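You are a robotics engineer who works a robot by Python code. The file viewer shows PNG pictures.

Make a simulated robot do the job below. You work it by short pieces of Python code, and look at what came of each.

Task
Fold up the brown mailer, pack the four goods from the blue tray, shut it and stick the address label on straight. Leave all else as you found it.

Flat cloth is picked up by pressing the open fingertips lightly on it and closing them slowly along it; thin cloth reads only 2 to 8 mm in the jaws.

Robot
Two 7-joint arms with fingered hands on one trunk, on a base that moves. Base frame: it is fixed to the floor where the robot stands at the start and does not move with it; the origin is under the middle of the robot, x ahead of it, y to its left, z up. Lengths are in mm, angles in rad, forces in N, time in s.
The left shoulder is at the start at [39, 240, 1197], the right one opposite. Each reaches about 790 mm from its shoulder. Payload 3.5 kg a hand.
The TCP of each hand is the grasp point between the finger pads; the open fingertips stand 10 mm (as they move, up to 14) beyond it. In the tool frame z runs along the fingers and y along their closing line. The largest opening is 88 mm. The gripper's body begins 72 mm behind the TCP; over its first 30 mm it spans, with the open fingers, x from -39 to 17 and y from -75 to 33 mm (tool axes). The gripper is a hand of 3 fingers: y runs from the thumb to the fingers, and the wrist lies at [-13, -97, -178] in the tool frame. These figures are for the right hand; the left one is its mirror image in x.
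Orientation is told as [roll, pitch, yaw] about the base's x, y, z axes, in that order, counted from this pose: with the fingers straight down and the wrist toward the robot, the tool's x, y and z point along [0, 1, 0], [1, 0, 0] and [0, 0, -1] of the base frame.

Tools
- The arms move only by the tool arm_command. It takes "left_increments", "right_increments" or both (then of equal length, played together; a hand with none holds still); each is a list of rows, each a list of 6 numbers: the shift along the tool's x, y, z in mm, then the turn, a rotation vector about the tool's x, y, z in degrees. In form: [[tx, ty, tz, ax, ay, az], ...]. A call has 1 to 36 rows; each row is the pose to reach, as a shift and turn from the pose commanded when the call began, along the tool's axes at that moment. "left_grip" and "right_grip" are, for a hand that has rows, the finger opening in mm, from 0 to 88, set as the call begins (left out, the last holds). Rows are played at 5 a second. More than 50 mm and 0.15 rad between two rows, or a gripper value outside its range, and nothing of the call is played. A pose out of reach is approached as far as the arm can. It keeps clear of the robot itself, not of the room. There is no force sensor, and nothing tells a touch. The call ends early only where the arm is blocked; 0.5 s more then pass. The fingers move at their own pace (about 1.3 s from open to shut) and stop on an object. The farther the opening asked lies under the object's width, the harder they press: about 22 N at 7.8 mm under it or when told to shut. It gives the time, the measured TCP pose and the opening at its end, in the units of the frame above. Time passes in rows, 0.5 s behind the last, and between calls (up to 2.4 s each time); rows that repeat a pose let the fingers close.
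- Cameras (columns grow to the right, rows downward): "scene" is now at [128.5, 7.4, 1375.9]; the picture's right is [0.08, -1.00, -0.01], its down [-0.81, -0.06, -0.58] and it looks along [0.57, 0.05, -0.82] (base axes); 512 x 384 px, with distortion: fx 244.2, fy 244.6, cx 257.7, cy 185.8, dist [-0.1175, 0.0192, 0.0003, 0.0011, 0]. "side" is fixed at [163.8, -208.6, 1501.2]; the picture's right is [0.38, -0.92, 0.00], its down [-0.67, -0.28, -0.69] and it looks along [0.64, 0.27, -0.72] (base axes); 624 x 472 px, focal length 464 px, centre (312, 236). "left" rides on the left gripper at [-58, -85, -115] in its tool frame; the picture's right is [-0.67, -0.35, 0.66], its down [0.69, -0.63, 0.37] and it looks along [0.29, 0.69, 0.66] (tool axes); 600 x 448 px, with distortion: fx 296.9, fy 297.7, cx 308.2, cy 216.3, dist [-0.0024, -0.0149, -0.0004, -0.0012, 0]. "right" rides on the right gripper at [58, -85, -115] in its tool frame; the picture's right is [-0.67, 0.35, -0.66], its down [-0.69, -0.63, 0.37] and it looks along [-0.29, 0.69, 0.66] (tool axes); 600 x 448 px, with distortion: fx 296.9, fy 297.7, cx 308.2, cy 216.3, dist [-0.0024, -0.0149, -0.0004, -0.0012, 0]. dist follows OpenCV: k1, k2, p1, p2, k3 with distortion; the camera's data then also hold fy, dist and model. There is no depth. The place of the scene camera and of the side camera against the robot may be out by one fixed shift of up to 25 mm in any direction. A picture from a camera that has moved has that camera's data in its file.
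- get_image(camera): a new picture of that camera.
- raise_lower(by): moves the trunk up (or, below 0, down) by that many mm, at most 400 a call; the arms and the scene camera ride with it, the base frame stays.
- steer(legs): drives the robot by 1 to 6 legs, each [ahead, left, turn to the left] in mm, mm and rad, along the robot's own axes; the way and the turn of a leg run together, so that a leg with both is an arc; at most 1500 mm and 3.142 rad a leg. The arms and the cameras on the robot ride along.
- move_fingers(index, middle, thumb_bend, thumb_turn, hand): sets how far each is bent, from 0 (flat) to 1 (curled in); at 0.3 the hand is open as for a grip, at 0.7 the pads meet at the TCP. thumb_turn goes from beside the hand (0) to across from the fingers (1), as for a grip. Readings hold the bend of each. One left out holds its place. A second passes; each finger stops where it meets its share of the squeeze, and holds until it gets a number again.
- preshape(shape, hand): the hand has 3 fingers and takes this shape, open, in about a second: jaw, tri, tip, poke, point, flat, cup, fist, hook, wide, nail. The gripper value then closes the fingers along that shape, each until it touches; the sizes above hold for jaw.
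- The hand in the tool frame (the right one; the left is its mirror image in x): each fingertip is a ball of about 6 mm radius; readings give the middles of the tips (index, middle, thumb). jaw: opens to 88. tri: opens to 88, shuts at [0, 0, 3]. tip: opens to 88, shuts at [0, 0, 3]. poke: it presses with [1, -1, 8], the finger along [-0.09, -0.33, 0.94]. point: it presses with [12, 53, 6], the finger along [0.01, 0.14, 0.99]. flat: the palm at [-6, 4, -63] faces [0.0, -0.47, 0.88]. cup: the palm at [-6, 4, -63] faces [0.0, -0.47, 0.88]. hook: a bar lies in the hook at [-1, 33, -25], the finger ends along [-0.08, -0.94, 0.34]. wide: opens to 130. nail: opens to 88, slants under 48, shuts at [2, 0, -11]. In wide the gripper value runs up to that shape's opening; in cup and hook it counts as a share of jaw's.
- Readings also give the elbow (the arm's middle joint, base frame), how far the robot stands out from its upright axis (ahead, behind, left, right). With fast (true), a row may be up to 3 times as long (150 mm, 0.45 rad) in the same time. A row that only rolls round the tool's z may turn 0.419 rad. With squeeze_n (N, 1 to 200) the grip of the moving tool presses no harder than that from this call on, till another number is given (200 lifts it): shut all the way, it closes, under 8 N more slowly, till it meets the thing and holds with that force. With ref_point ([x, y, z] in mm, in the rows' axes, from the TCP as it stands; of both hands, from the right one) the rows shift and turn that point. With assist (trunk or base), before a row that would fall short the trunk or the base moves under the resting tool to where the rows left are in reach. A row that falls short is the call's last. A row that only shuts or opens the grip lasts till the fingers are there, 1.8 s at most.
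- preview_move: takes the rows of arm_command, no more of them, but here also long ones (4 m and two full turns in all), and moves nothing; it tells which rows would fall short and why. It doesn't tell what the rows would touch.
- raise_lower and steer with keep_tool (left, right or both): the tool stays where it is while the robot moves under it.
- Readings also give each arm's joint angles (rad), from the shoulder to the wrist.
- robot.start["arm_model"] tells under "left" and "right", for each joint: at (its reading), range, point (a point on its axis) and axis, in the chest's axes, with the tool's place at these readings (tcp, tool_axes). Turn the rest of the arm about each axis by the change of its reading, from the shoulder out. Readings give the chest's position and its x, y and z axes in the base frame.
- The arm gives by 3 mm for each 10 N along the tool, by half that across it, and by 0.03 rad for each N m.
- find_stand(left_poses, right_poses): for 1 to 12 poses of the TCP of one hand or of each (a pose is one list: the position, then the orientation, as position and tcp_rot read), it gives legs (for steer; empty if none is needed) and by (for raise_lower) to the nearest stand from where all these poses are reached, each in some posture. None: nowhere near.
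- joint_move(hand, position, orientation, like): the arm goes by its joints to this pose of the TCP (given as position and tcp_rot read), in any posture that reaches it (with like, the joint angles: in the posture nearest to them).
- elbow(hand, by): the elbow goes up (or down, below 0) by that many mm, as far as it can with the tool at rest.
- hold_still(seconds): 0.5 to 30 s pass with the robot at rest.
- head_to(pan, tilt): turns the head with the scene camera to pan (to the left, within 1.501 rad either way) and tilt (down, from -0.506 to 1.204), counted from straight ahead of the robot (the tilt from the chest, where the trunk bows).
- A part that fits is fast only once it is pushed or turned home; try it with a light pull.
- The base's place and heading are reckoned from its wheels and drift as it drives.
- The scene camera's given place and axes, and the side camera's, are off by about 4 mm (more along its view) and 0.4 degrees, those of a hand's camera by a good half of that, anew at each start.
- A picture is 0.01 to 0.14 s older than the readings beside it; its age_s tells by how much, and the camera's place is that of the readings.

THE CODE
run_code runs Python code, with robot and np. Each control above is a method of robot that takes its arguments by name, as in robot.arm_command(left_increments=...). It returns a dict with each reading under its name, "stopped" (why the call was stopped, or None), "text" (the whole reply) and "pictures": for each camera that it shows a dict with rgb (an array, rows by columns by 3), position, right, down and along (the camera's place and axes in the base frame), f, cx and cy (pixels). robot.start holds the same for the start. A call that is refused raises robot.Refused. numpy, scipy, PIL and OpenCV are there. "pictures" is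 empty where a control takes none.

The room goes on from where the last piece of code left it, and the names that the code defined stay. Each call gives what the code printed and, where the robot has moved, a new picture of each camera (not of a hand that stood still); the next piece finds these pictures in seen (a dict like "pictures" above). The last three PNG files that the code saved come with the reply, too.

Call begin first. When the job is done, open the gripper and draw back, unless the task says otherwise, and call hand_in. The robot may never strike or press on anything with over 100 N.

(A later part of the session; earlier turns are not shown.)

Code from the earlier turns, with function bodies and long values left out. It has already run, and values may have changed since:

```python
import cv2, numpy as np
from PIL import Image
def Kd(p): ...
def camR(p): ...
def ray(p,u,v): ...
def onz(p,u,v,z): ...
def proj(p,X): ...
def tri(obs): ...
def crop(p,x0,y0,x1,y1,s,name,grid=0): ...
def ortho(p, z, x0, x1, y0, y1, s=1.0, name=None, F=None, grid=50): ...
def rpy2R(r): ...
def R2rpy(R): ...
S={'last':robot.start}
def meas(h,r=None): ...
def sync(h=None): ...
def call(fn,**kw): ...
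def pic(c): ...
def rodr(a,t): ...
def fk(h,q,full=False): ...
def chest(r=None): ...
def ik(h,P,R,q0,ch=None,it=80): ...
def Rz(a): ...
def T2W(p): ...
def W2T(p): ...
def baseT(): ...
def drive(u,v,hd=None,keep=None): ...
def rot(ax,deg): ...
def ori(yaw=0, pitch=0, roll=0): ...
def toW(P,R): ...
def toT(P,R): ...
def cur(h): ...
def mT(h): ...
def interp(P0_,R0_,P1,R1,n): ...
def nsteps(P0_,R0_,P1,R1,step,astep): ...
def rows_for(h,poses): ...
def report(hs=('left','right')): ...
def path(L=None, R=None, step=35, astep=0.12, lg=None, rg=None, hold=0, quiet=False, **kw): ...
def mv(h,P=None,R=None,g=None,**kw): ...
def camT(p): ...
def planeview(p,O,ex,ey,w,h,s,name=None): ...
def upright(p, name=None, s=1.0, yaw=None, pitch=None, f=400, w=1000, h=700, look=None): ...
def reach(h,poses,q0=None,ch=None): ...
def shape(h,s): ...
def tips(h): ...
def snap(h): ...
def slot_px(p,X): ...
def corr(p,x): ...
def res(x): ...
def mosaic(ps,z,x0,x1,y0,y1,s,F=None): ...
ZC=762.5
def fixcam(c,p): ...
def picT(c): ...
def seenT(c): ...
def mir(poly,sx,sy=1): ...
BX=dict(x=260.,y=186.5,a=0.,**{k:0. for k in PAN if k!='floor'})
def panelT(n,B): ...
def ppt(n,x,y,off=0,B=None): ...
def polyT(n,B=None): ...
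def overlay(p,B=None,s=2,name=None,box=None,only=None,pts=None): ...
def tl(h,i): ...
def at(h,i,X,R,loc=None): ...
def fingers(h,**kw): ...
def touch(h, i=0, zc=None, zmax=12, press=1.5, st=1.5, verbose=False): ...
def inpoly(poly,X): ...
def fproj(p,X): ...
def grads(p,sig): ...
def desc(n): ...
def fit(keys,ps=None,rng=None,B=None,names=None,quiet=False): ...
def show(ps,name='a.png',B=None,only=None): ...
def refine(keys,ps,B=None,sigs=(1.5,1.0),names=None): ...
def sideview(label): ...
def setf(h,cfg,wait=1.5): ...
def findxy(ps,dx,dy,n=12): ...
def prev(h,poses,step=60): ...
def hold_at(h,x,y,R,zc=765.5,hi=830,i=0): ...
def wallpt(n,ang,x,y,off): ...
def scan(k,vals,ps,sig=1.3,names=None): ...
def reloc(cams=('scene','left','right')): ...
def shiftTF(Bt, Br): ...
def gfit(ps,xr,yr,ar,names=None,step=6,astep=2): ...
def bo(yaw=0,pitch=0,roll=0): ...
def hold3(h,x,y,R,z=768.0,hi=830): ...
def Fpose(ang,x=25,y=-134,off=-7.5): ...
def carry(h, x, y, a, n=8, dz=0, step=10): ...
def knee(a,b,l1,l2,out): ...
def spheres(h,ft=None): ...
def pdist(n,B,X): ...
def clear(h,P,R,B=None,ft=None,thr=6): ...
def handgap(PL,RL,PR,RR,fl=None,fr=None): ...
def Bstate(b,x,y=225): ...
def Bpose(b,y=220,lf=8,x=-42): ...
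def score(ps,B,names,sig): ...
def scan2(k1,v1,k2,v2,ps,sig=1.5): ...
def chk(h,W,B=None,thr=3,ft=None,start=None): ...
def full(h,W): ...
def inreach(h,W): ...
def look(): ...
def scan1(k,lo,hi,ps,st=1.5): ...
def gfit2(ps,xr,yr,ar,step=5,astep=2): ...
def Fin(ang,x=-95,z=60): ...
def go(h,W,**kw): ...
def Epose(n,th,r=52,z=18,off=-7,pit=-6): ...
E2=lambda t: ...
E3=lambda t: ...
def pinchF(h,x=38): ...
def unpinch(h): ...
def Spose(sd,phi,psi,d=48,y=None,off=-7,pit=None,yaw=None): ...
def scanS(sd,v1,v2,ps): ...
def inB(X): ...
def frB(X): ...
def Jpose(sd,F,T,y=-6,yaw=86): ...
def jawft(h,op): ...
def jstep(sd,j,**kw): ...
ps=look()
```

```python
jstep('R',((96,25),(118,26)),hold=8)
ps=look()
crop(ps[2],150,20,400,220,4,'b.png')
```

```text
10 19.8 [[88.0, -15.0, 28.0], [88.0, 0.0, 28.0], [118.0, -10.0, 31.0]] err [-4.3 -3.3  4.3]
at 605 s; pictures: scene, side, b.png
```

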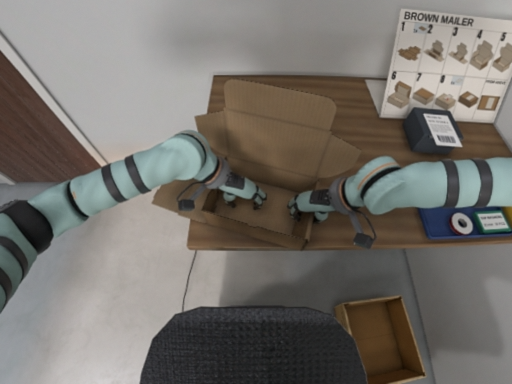

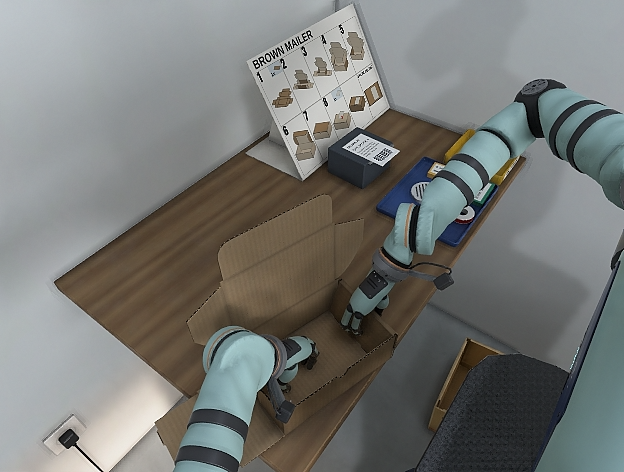

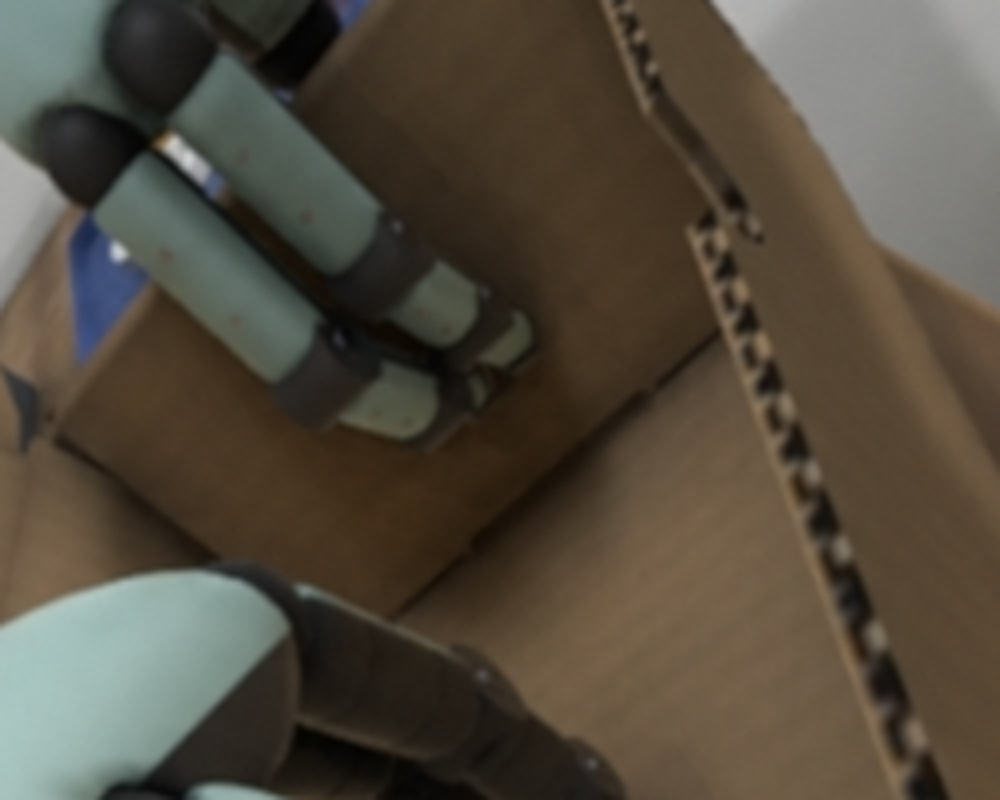

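```python
BX.update(SR=91,TR=82,IR=82)
print(clear('right',*mT('right'),thr=8))
print(S['last']['right_bend'],S['last']['right_fingertips'])
Image.fromarray(np.hstack([cv2.resize(ps[3]['rgb'][100:400,130:480],None,fx=2.5,fy=2.5,interpolation=cv2.INTER_CUBIC),cv2.resize(ps[0]['rgb'][255:375,300:420],None,fx=6.25,fy=6.25,interpolation=cv2.INTER_CUBIC)])).save('a.png')
crop(ps[1],260,170,380,260,8,'b.png')
```

```text
{'th/eFR': 0, 'thtip/eFR': 0, 'th/SR': 1, 'thtip/SR': 0, 'th/TR': 3, 'idx/IR': 5, 'idxtip/IR': -3, 'mid/IR': 6, 'midtip/IR': -2, 'th/IR': 8}
[0.63, 0.61, 0.6, 1.0] [[5.2, 15.1, 3.3], [-9.3, 16.8, 3.5], [-1.0, -14.3, 1.9]]
at 605 s; pictures: a.png, b.png
```

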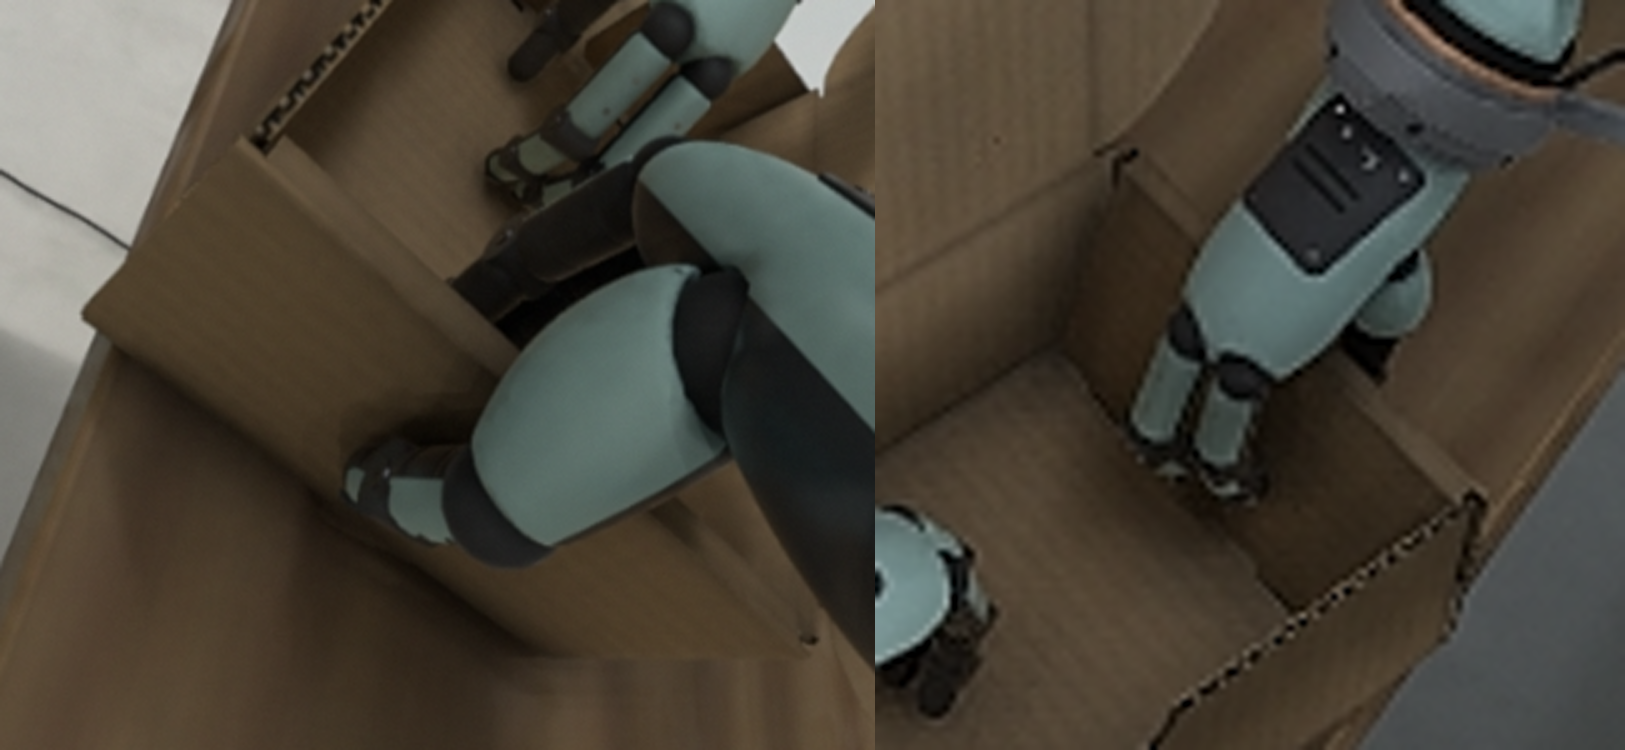

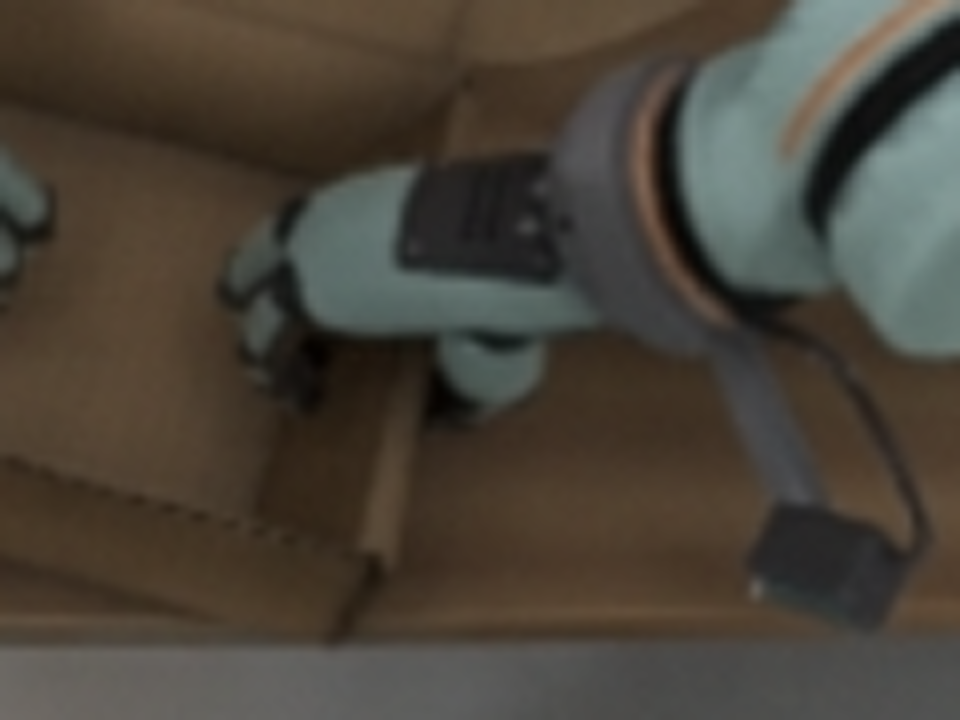

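```python
jstep('R',((99,32),(117,32)),hold=6)
print(S['last']['right_bend'],S['last']['right_fingertips'])
ps=look()
crop(ps[2],150,20,400,220,4,'b.png')
```

```text
6 18.1 [[91.0, -13.0, 30.0], [89.0, 1.0, 31.0], [119.0, -9.0, 31.0]] err [-3.5 -1.  -0.9]
[0.63, 0.61, 0.61, 1.0] [[6.0, 13.7, 3.2], [-8.3, 16.5, 3.0], [0.1, -13.7, 2.4]]
at 606 s; pictures: scene, right, side, b.png
```

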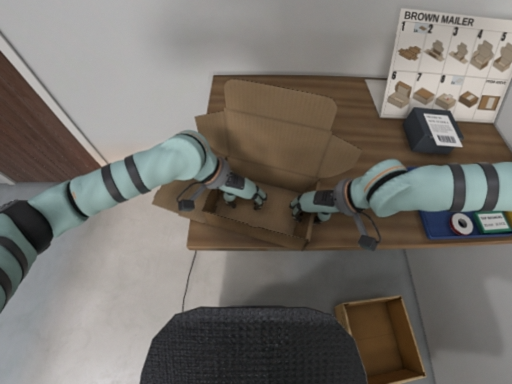

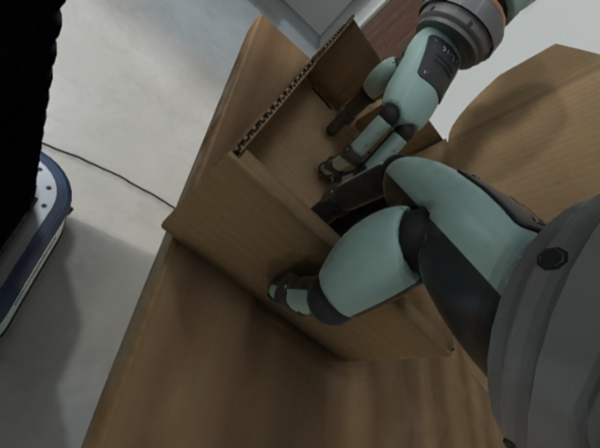

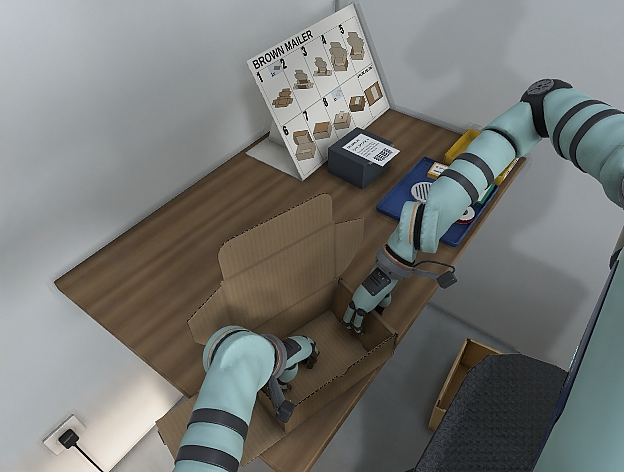

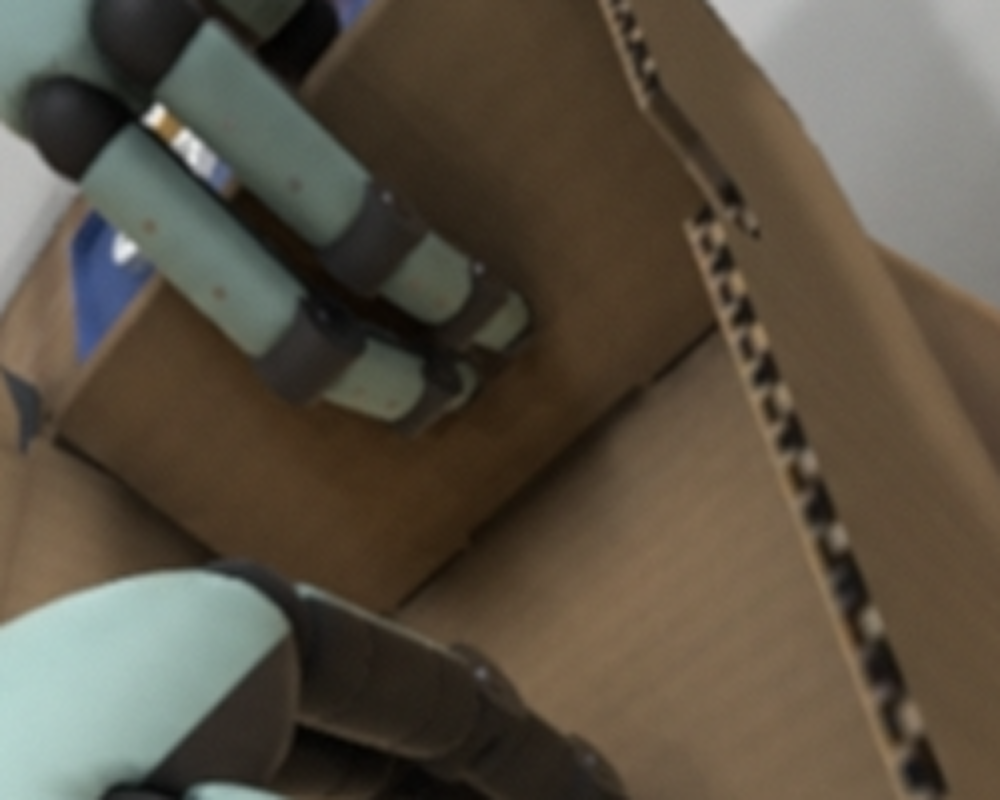

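```python
p=ps[2]
for uv in [(310,116.2),(311,118),(267.5,155),(268,157),(329,102),(250,171)]:
    print(uv,inB(onz(p,*uv,ZC)))
B2=dict(BX); refine(['x','y','a'],ps,B2,names=['floor','F','B','lid','tuck','SL','IL'])
im=overlay(p,BX,s=4,box=(150,20,400,220),only=['floor','IR','TR','F','B'])
Image.fromarray(im).save('a.png')
im=overlay(ps[3],BX,s=4,box=(150,120,400,320),only=['floor','SR','TR','F','B'])
Image.fromarray(im).save('b.png')
```

```text
(310, 116.2) [ 89.5 -21.9   0.8]
(311, 118) [ 86.6 -22.4   0.8]
(267.5, 155) [88.2 27.8  0.8]
(268, 157) [85.4 27.5  0.8]
(329, 102) [ 86.8 -40.6   0.8]
(250, 171) [87.5 51.2  0.8]
{'x': 169.6, 'y': 90.4, 'a': -16.7} 354
at 606 s; pictures: a.png, b.png
```

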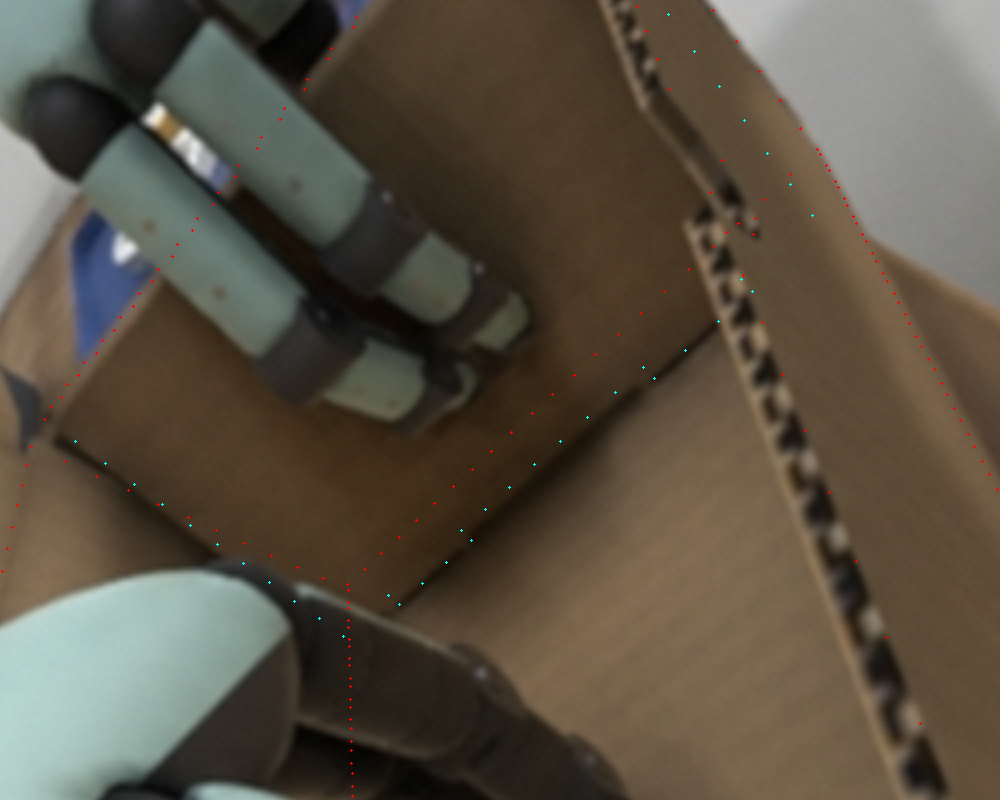

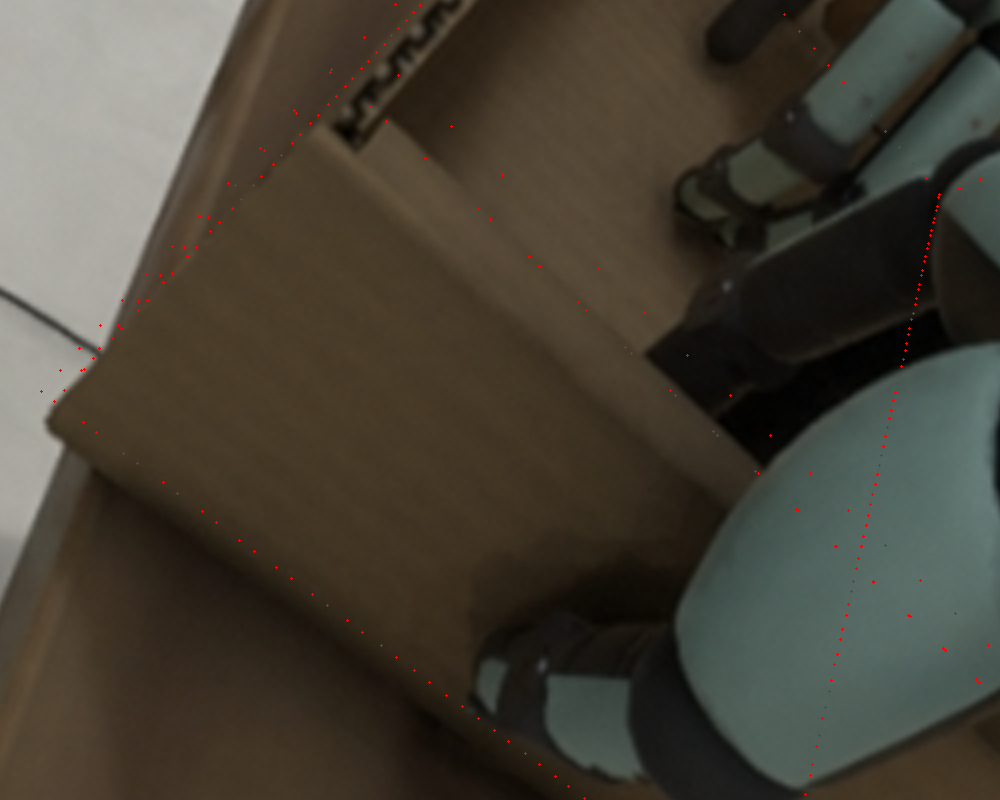

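```python
BX.update(x=169.3,y=90.5,a=-16.7,SR=90,TR=83,IR=83)
for j in [((80,22),(120,24)),((79,17),(120,20)),((78,14),(120,19))]:
    q,op=Jpose('R',*j); print(j,op,clear('right',*q,ft=jawft('right',op),thr=8))
jstep('R',((82,30),(121,30)),hold=4)
jstep('R',((80,22),(121,24)),hold=2)
jstep('R',((79,17),(121,20)),hold=2)
ps=look()
Image.fromarray(np.hstack([cv2.resize(ps[3]['rgb'][100:400,130:480],None,fx=2.5,fy=2.5,interpolation=cv2.INTER_CUBIC),cv2.resize(ps[2]['rgb'][0:250,130:400],None,fx=3,fy=3,interpolation=cv2.INTER_CUBIC)])).save('a.png')
```

```text
((80, 22), (120, 24)) 28.049968789001575 {'th/eFR': 1, 'thtip/eFR': 1, 'th/SR': 0, 'thtip/SR': 1, 'th/TR': 0, 'idxtip/IR': 6, 'midtip/IR': 5, 'th/IR': 4}
((79, 17), (120, 20)) 29.10960958218893 {'th/eFR': 0, 'thtip/eFR': 1, 'th/SR': -3, 'thtip/SR': 1, 'th/TR': -3, 'idxtip/IR': 6, 'midtip/IR': 5, 'th/IR': 1}
((78, 14), (120, 19)) 30.296571965113202 {'idxtip/floor': 6, 'midtip/floor': 6, 'th/eFR': -3, 'thtip/eFR': 1, 'th/SR': -6, 'thtip/SR': 1, 'th/TR': -6, 'idxtip/IR': 6, 'midtip/IR': 5, 'th/IR': -3, 'idxtip/table': 8, 'midtip/table': 8}
27 28.4 [[84.0, -12.0, 30.0], [84.0, 1.0, 31.0], [121.0, -9.0, 32.0]] err [-0.4 -1.6  0.7]
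29 30.7 [[80.0, -15.0, 23.0], [80.0, -1.0, 23.0], [120.0, -12.0, 26.0]] err [-1.8 -3.8  1.7]
30 28.8 [[78.0, -14.0, 16.0], [78.0, 1.0, 17.0], [121.0, -11.0, 20.0]] err [-2.  -3.5  0.7]
at 609 s; pictures: scene, right, side, a.png
```

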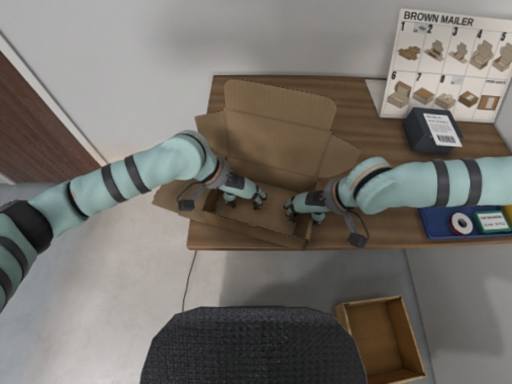

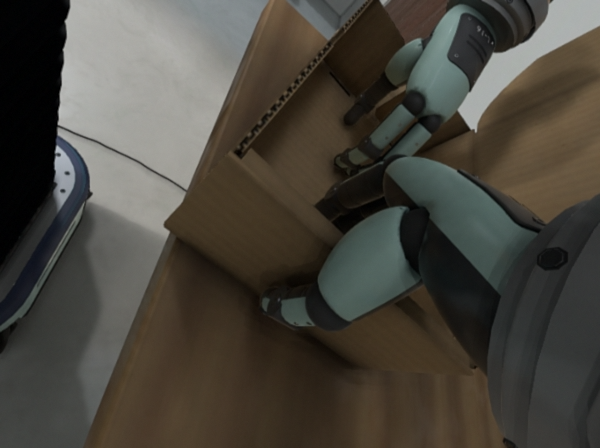

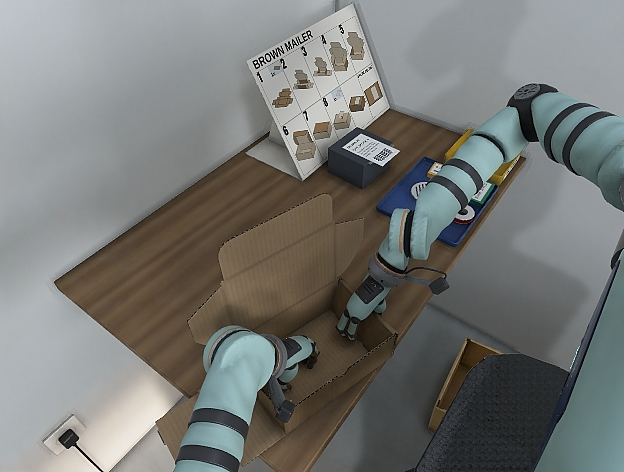

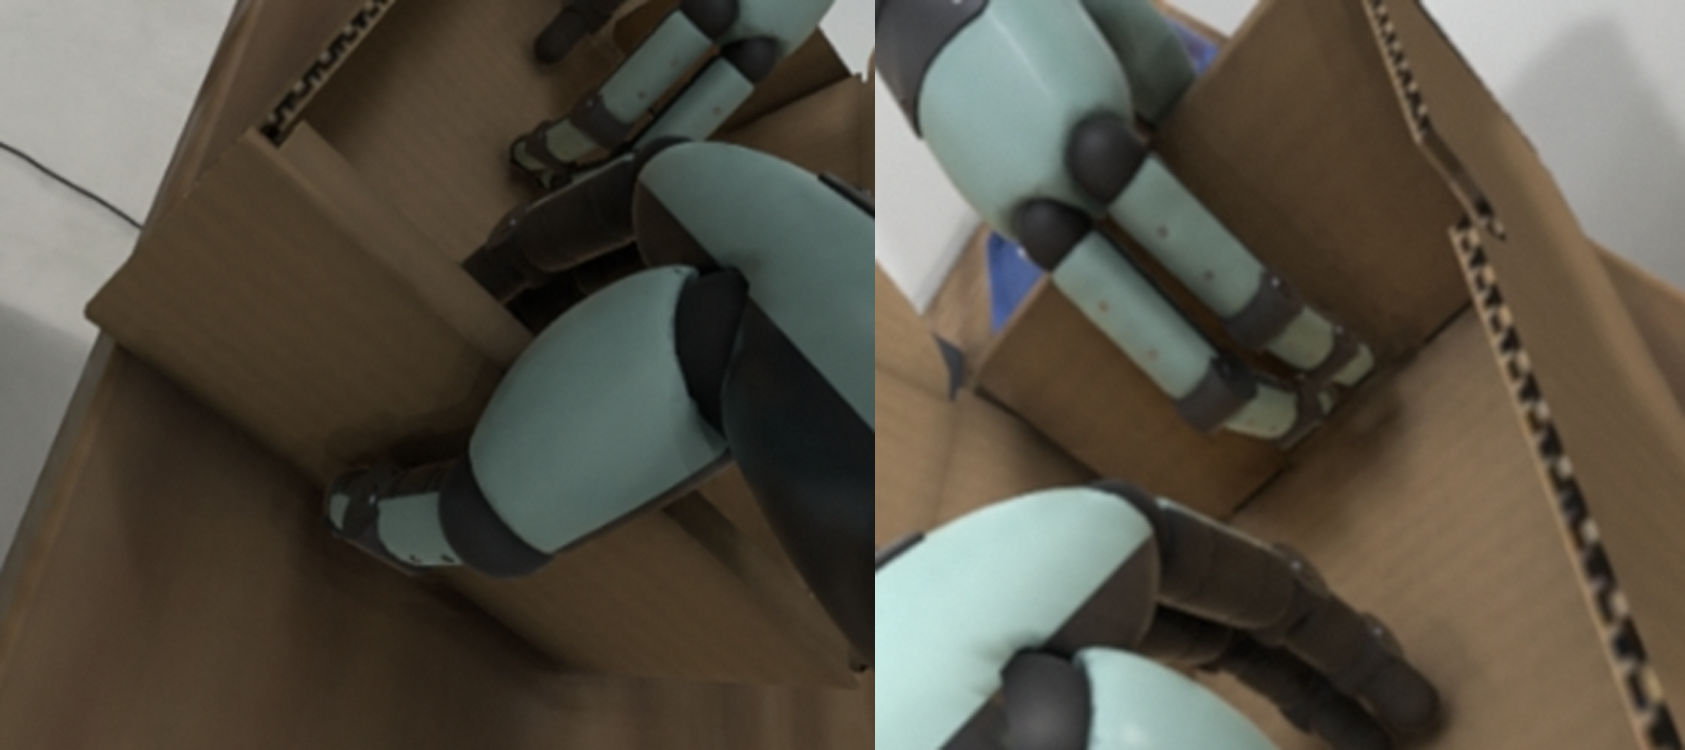

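```python
jstep('R',((94,17),(116,19)),hold=6)
jstep('R',((100,18),(116,19)),hold=6)
print(S['last']['right_bend'],S['last']['right_fingertips'])
ps=look()
Image.fromarray(np.hstack([cv2.resize(ps[3]['rgb'][100:400,130:480],None,fx=2.5,fy=2.5,interpolation=cv2.INTER_CUBIC),cv2.resize(ps[2]['rgb'][0:250,130:400],None,fx=3,fy=3,interpolation=cv2.INTER_CUBIC)])).save('a.png')
```

```text
10 16.3 [[94.0, -12.0, 18.0], [92.0, 2.0, 19.0], [119.0, -9.0, 21.0]] err [-0.5 -1.8  1.3]
4 7.8 [[102.0, -12.0, 20.0], [102.0, 0.0, 20.0], [119.0, -10.0, 21.0]] err [-0.6 -4.1  1.2]
[0.7, 0.69, 0.65, 1.0] [[2.6, 6.4, 1.7], [-10.0, 7.6, 1.2], [-0.7, -10.1, 1.4]]
at 613 s; pictures: scene, right, side, a.png
```

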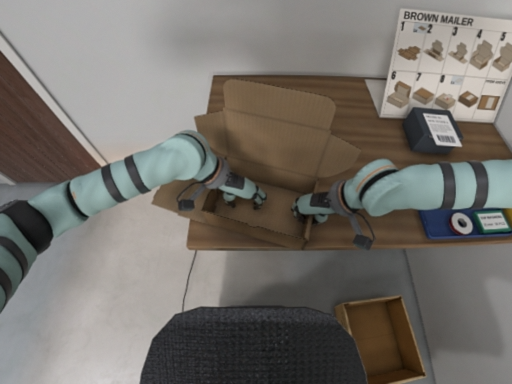

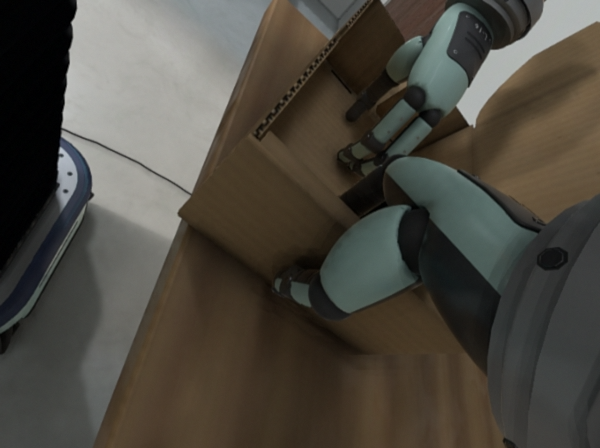

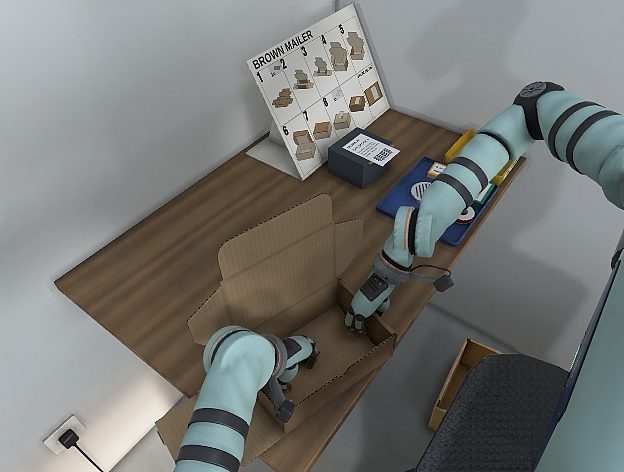

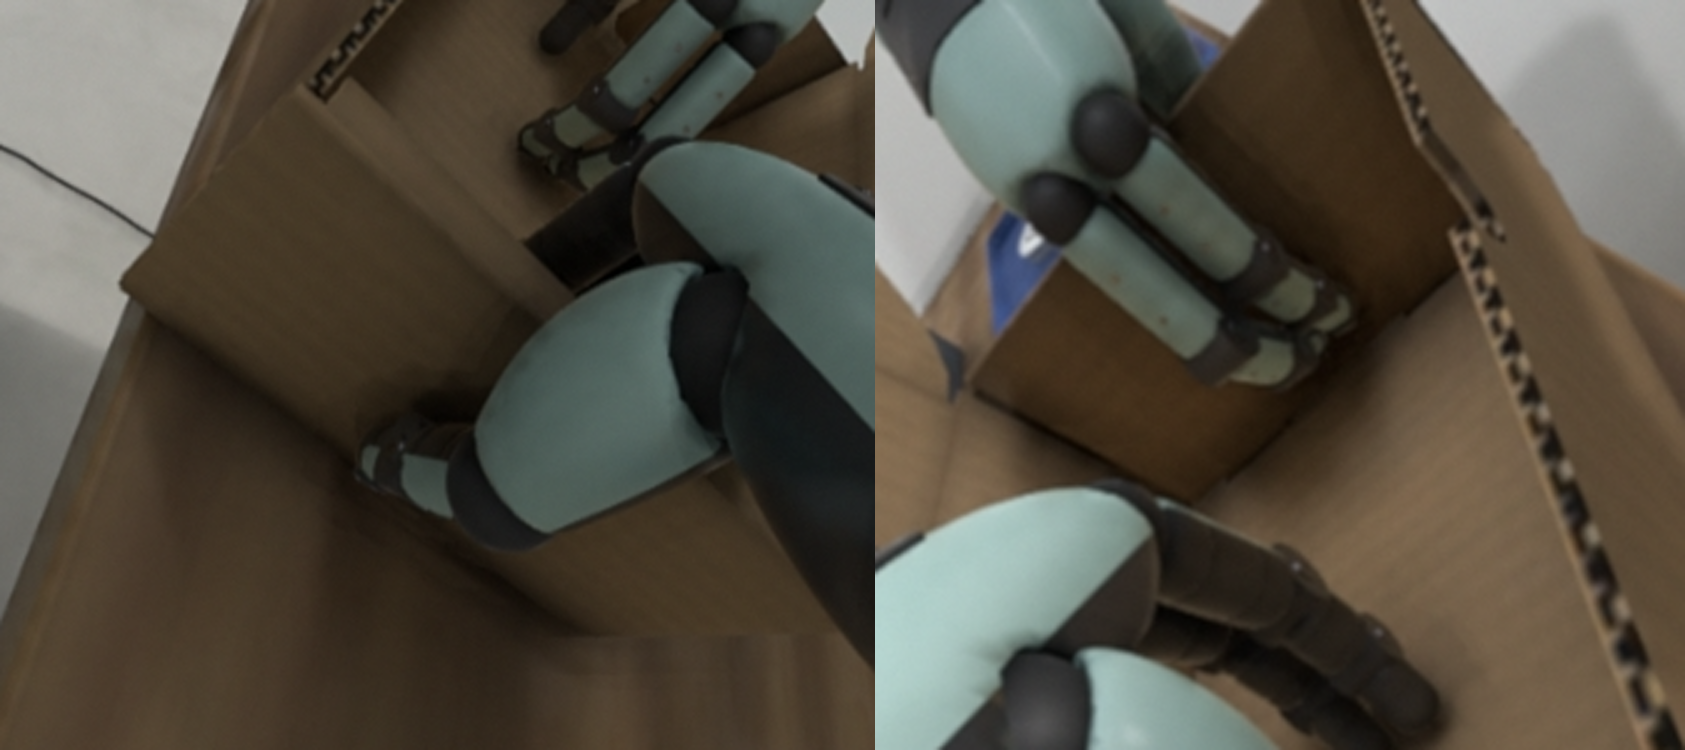

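```python
mv('right',g=0,hold=6)
print(S['last']['right_bend'],S['last']['right_fingertips'])
p0=picT('left')
jstep('R',((80,20),(126,22)),hold=8)
ps=look()
Image.fromarray(np.hstack([cv2.resize(q['rgb'][60:200,210:370],None,fx=5,fy=5,interpolation=cv2.INTER_CUBIC) for q in (p0,ps[2])])).save('a.png')
```

```text
R tcp [270.1  49.8 783.9] err [-0.7 -3.9  1.2] aerr 0.4 grip 7.8 tips [[264.3, 51.3, 781.9], [266.4, 61.1, 781.4], [280.9, 47.1, 782.5]]
[0.7, 0.7, 0.65, 1.0] [[0.7, 6.1, 1.6], [-9.3, 7.6, 2.0], [-1.2, -10.9, 2.1]]
34 34.2 [[79.0, -11.0, 20.0], [80.0, 3.0, 20.0], [127.0, -9.0, 24.0]] err [-1.1 -1.6  1.1]
at 617 s; pictures: scene, right, side, a.png
```

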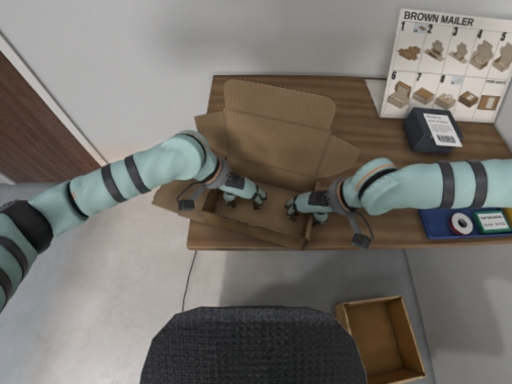

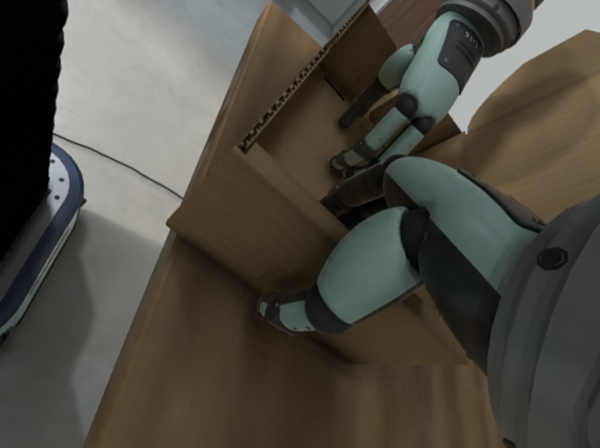

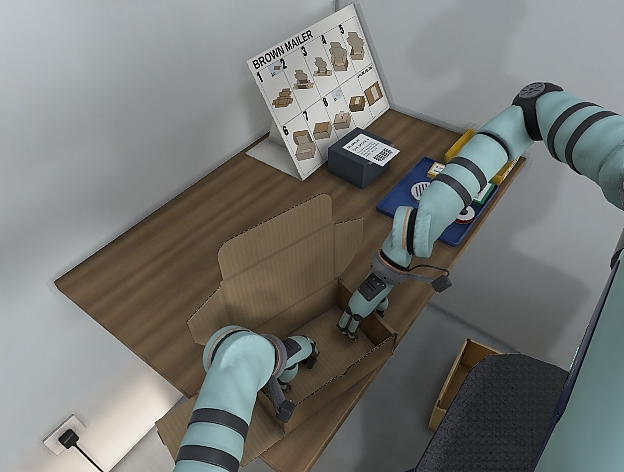

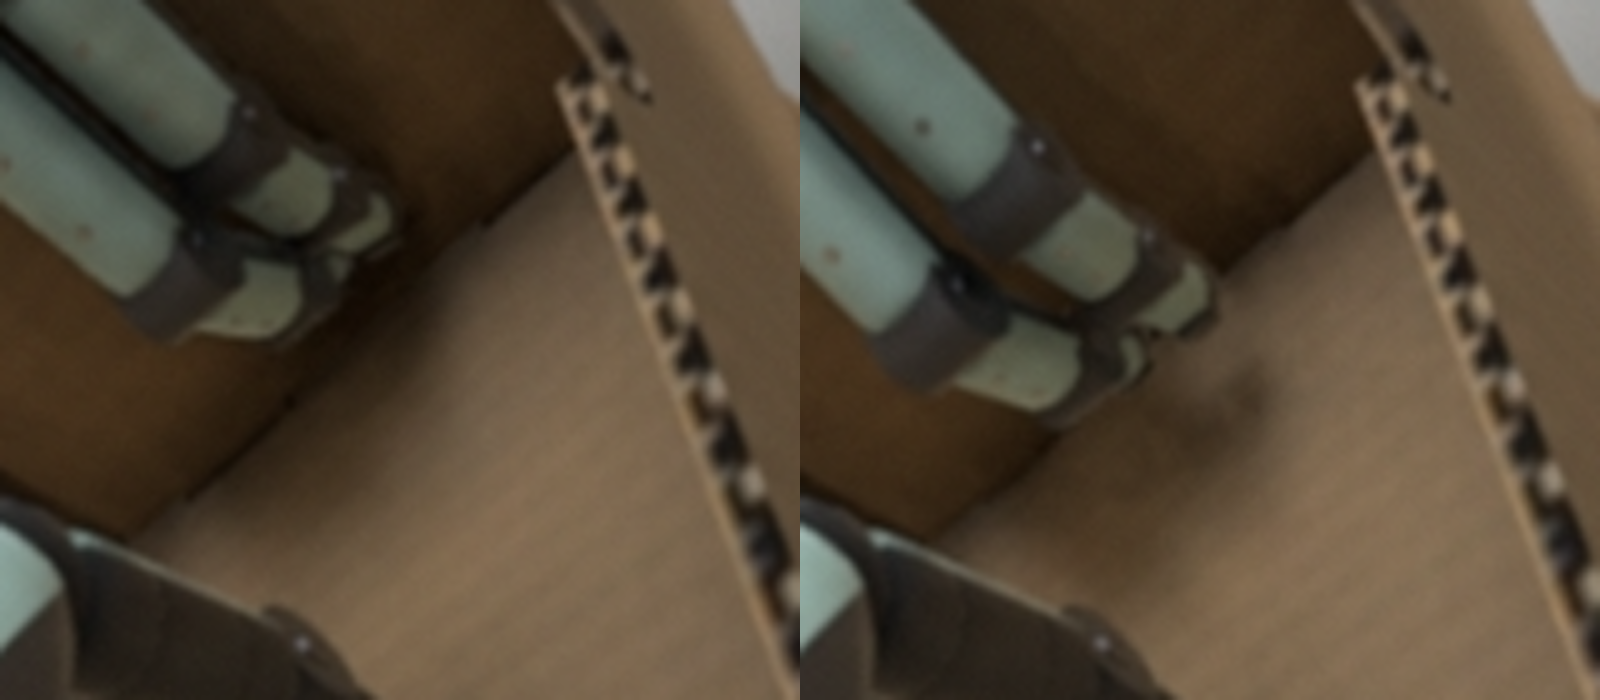

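```python
BX.update(SR=90,TR=90,IR=90)
def turnW(h,piv,da,sh=(0,0),n=8,fy=1.0,start=None):
    P,R=start or cur(h); piv=np.array([piv[0],piv[1],0.]); W=[]
    for t in np.linspace(0,1,n+1)[1:]:
        W.append((piv+rot('z',da*t)@(P-piv)+np.array([sh[0],sh[1],0])*t,rot('z',da*t*fy)@R))
    return W
piv=mT('left')[0][:2]
q,op=Jpose('R',(101,30),(117,30))
WR=turnW('right',piv,30,start=q); WL=turnW('left',piv,30)
print(inreach('right',[q]+WR),inreach('left',WL))
reach('right',[q]+WR[1::2]); reach('left',WL[1::2])
print(baseT())
p=ps[1]
for uv in [(196,250),(184,310)]: print(onz(p,*uv,0))
p=ps[3]
for uv in [(55,134),(120,165),(182,197)]: print(onz(p,*uv,0))
```

```text
True True
right [272.   53.4 794.2] err (0, 0) q [1.12, 1.15, -1.5, 2.15, 1.1, -0.64, 0.42] elbow [ 615.1  -50.6 1091.9]
right [276.2  72.5 794.2] err (0, 0) q [1.27, 1.13, -1.64, 2.04, 1.41, -0.5, 0.02] elbow [ 603.2  -32.2 1116.2]
right [277.9  91.9 794.2] err (0, 0) q [1.34, 1.09, -1.68, 1.92, 1.82, -0.51, -0.45] elbow [ 590.8  -19.2 1124.3]
right [277.  111.4 794.2] err (np.float64(0.2), np.float64(0.0)) q [1.31, 1.04, -1.61, 1.79, 2.1, -0.66, -0.75] elbow [ 581.1  -12.4 1113.6]
right [273.7 130.7 794.2] err (np.float64(0.2), np.float64(0.0)) q [1.29, 0.97, -1.54, 1.65, 2.27, -0.84, -0.93] elbow [ 566.2   -3.1 1101.7]
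left [126.5  94.5 764.5] err (0, 0) q [0.82, 0.64, -0.99, 1.76, 1.48, -1.15, -0.13] elbow [-215.7  -53.3  959.3]
left [126.6  94.2 764.5] err (0, 0) q [0.79, 0.64, -0.98, 1.81, 1.34, -1.13, 0.05] elbow [-218.9  -60.4  954.2]
left [126.7  94.  764.5] err (0, 0) q [0.75, 0.64, -0.97, 1.85, 1.21, -1.14, 0.24] elbow [-219.7  -68.1  947.4]
left [126.9  93.7 764.5] err (0, 0) q [0.72, 0.62, -0.95, 1.89, 1.08, -1.18, 0.42] elbow [-217.9  -76.5  938.8]
(np.float64(155.67619264322823), np.float64(-318.3834711464035), np.float64(90.31451219446656))
[-175.4  198.2    0. ]
[-201.  -103.3    0. ]
[-201.5 -244.2    0. ]
[-200.5  -77.6    0. ]
[-190.6  115.2    0. ]
at 617 s; pictures: scene, side
```

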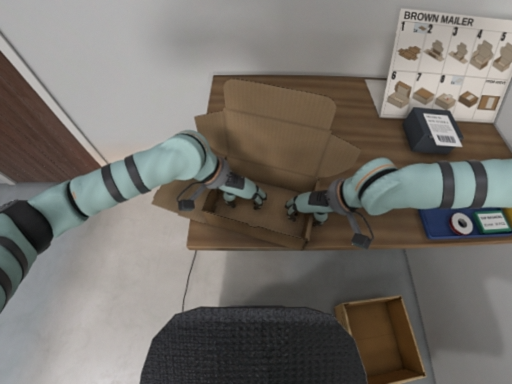

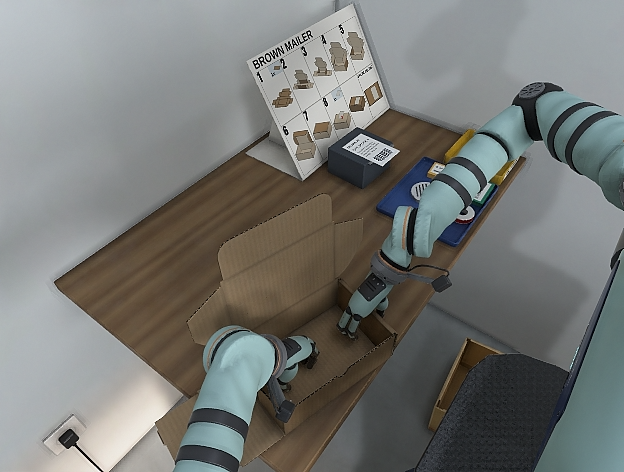

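```python
jstep('R',((86,30),(132,30)))
mv('right',g=0,hold=7,quiet=True); print(S['last']['right_grip_width'])
mv('left',cur('left')[0]+[0,0,4],step=4)
piv=mT('left')[0][:2]
WR=turnW('right',piv,30,n=12); WL=turnW('left',piv,30,n=12)
path(L=WL,R=WR,step=8,astep=0.05)
c=np.array([*piv,0])+rot('z',30)@(np.array([BX['x'],BX['y'],0])-[*piv,0]); BX.update(x=c[0],y=c[1],a=BX['a']+30)
ps=look(); fit(['x','y','a'],ps); refine(['x','y','a'],ps); show(ps)
```

```text
34 34.2 [[85.0, -13.0, 30.0], [87.0, 1.0, 31.0], [133.0, -11.0, 32.0]] err [-1.3 -3.6  1.1]
2.8
L tcp [128.2  95.3 771.9] err [1.8 0.5 3.4] aerr 0.3 grip 41.9 tips [[155.4, 90.0, 769.0], [155.5, 102.9, 769.3], [101.7, 95.8, 770.1]]
L tcp [127.7  96.9 772.5] err [0.8 2.9 4. ] aerr 0.5 grip 44.5 tips [[154.0, 106.4, 769.6], [148.6, 118.7, 769.8], [101.9, 84.6, 770.3]]
R tcp [271.6 127.  794.7] err [-2.  -3.9  0.5] aerr 0.4 grip 2.2 tips [[267.3, 121.2, 791.8], [264.5, 136.3, 790.9], [282.5, 127.3, 792.0]]
{'x': 167.8, 'y': 110.0, 'a': 13.3}
{'x': 168.2, 'y': 110.5, 'a': 13.4} 167
at 624 s; pictures: scene, right, left, side, a.png
```

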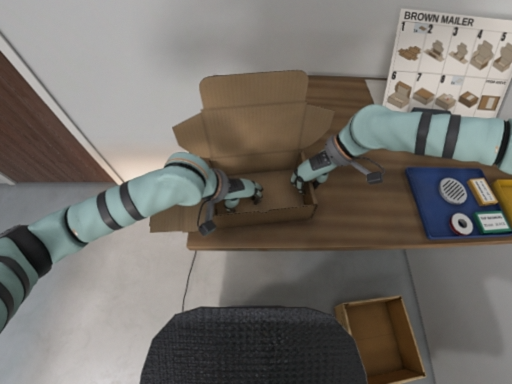

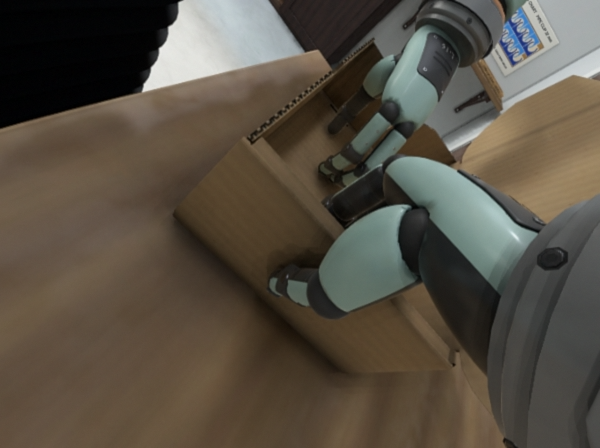

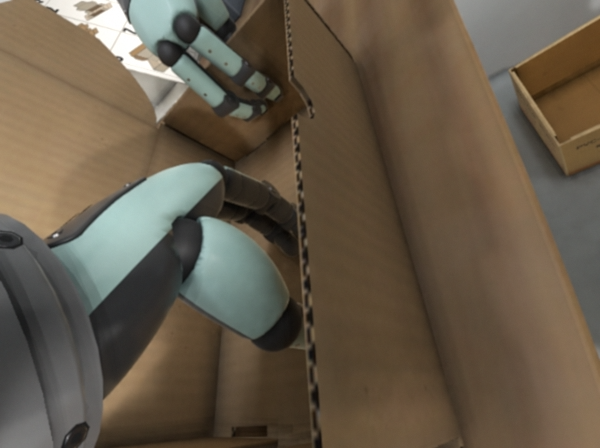

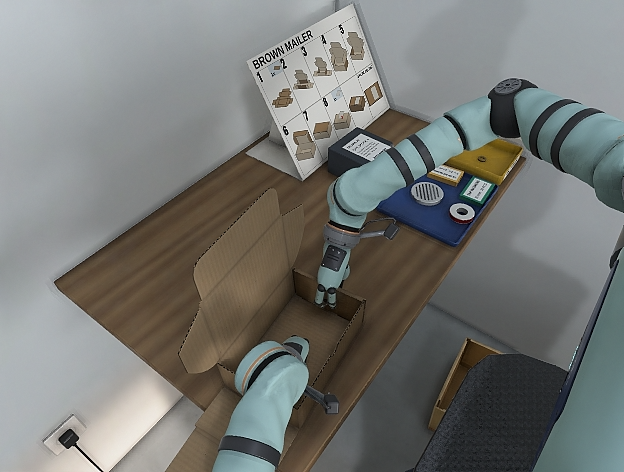

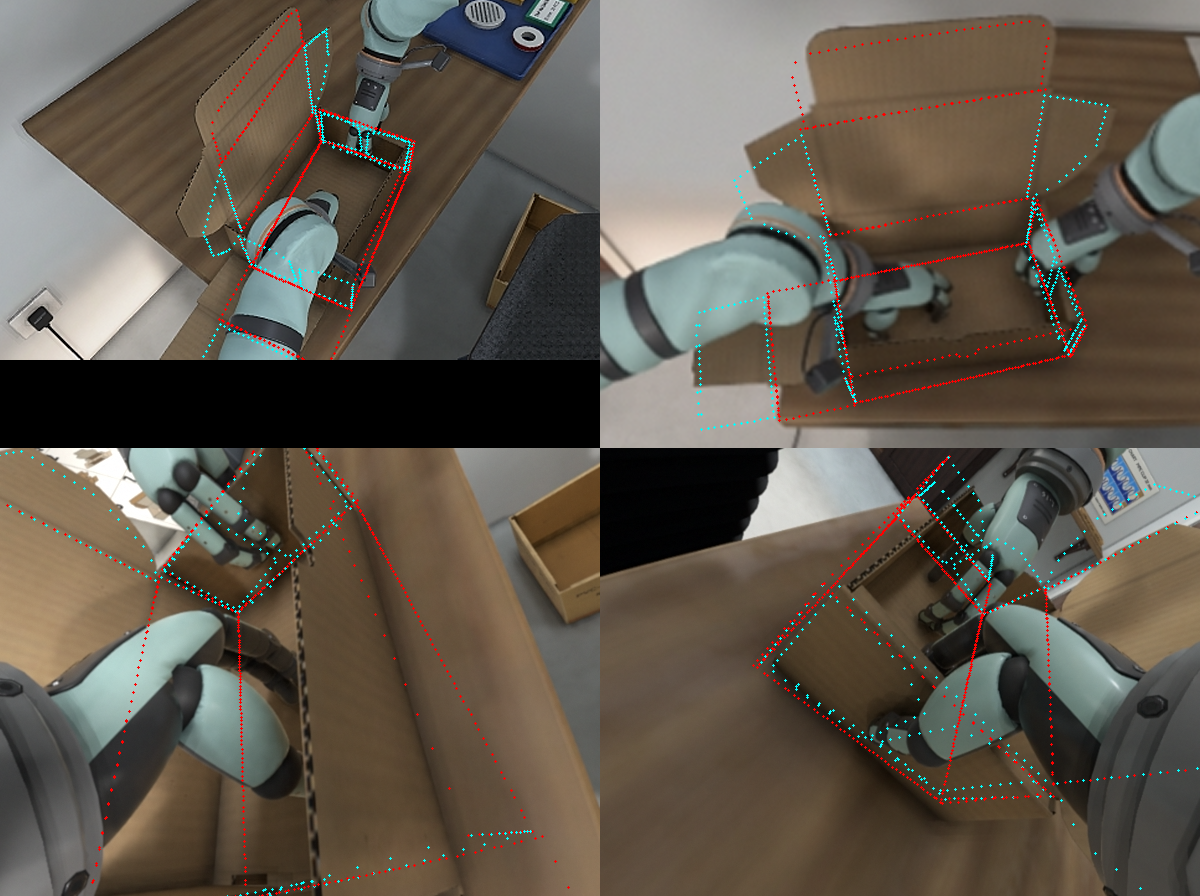

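```python
BX.update(x=165,y=128,a=6)
fit(['x','y','a'],ps,rng={'x':10,'y':14,'a':6}); refine(['x','y','a'],ps); refine(['x','y','a','B','lid','F'],ps); show(ps)
print(inB(tips('left')),inB(tips('right')))
```

```text
{'x': 163.4, 'y': 126.8, 'a': 6.6}
{'x': 162.9, 'y': 126.9, 'a': 6.5} 656
{'x': 163.2, 'y': 126.5, 'a': 6.5, 'B': 83.6, 'lid': 3.6, 'F': 90.2} 683
[[-11.4 -18.9   7.9]
 [-15.3  -6.    8.1]
 [-65.7 -34.6   8.6]] [[102.8 -17.1  30.1]
 [101.8  -1.7  29.2]
 [118.6 -12.7  30.3]]
at 624 s; pictures: a.png
```

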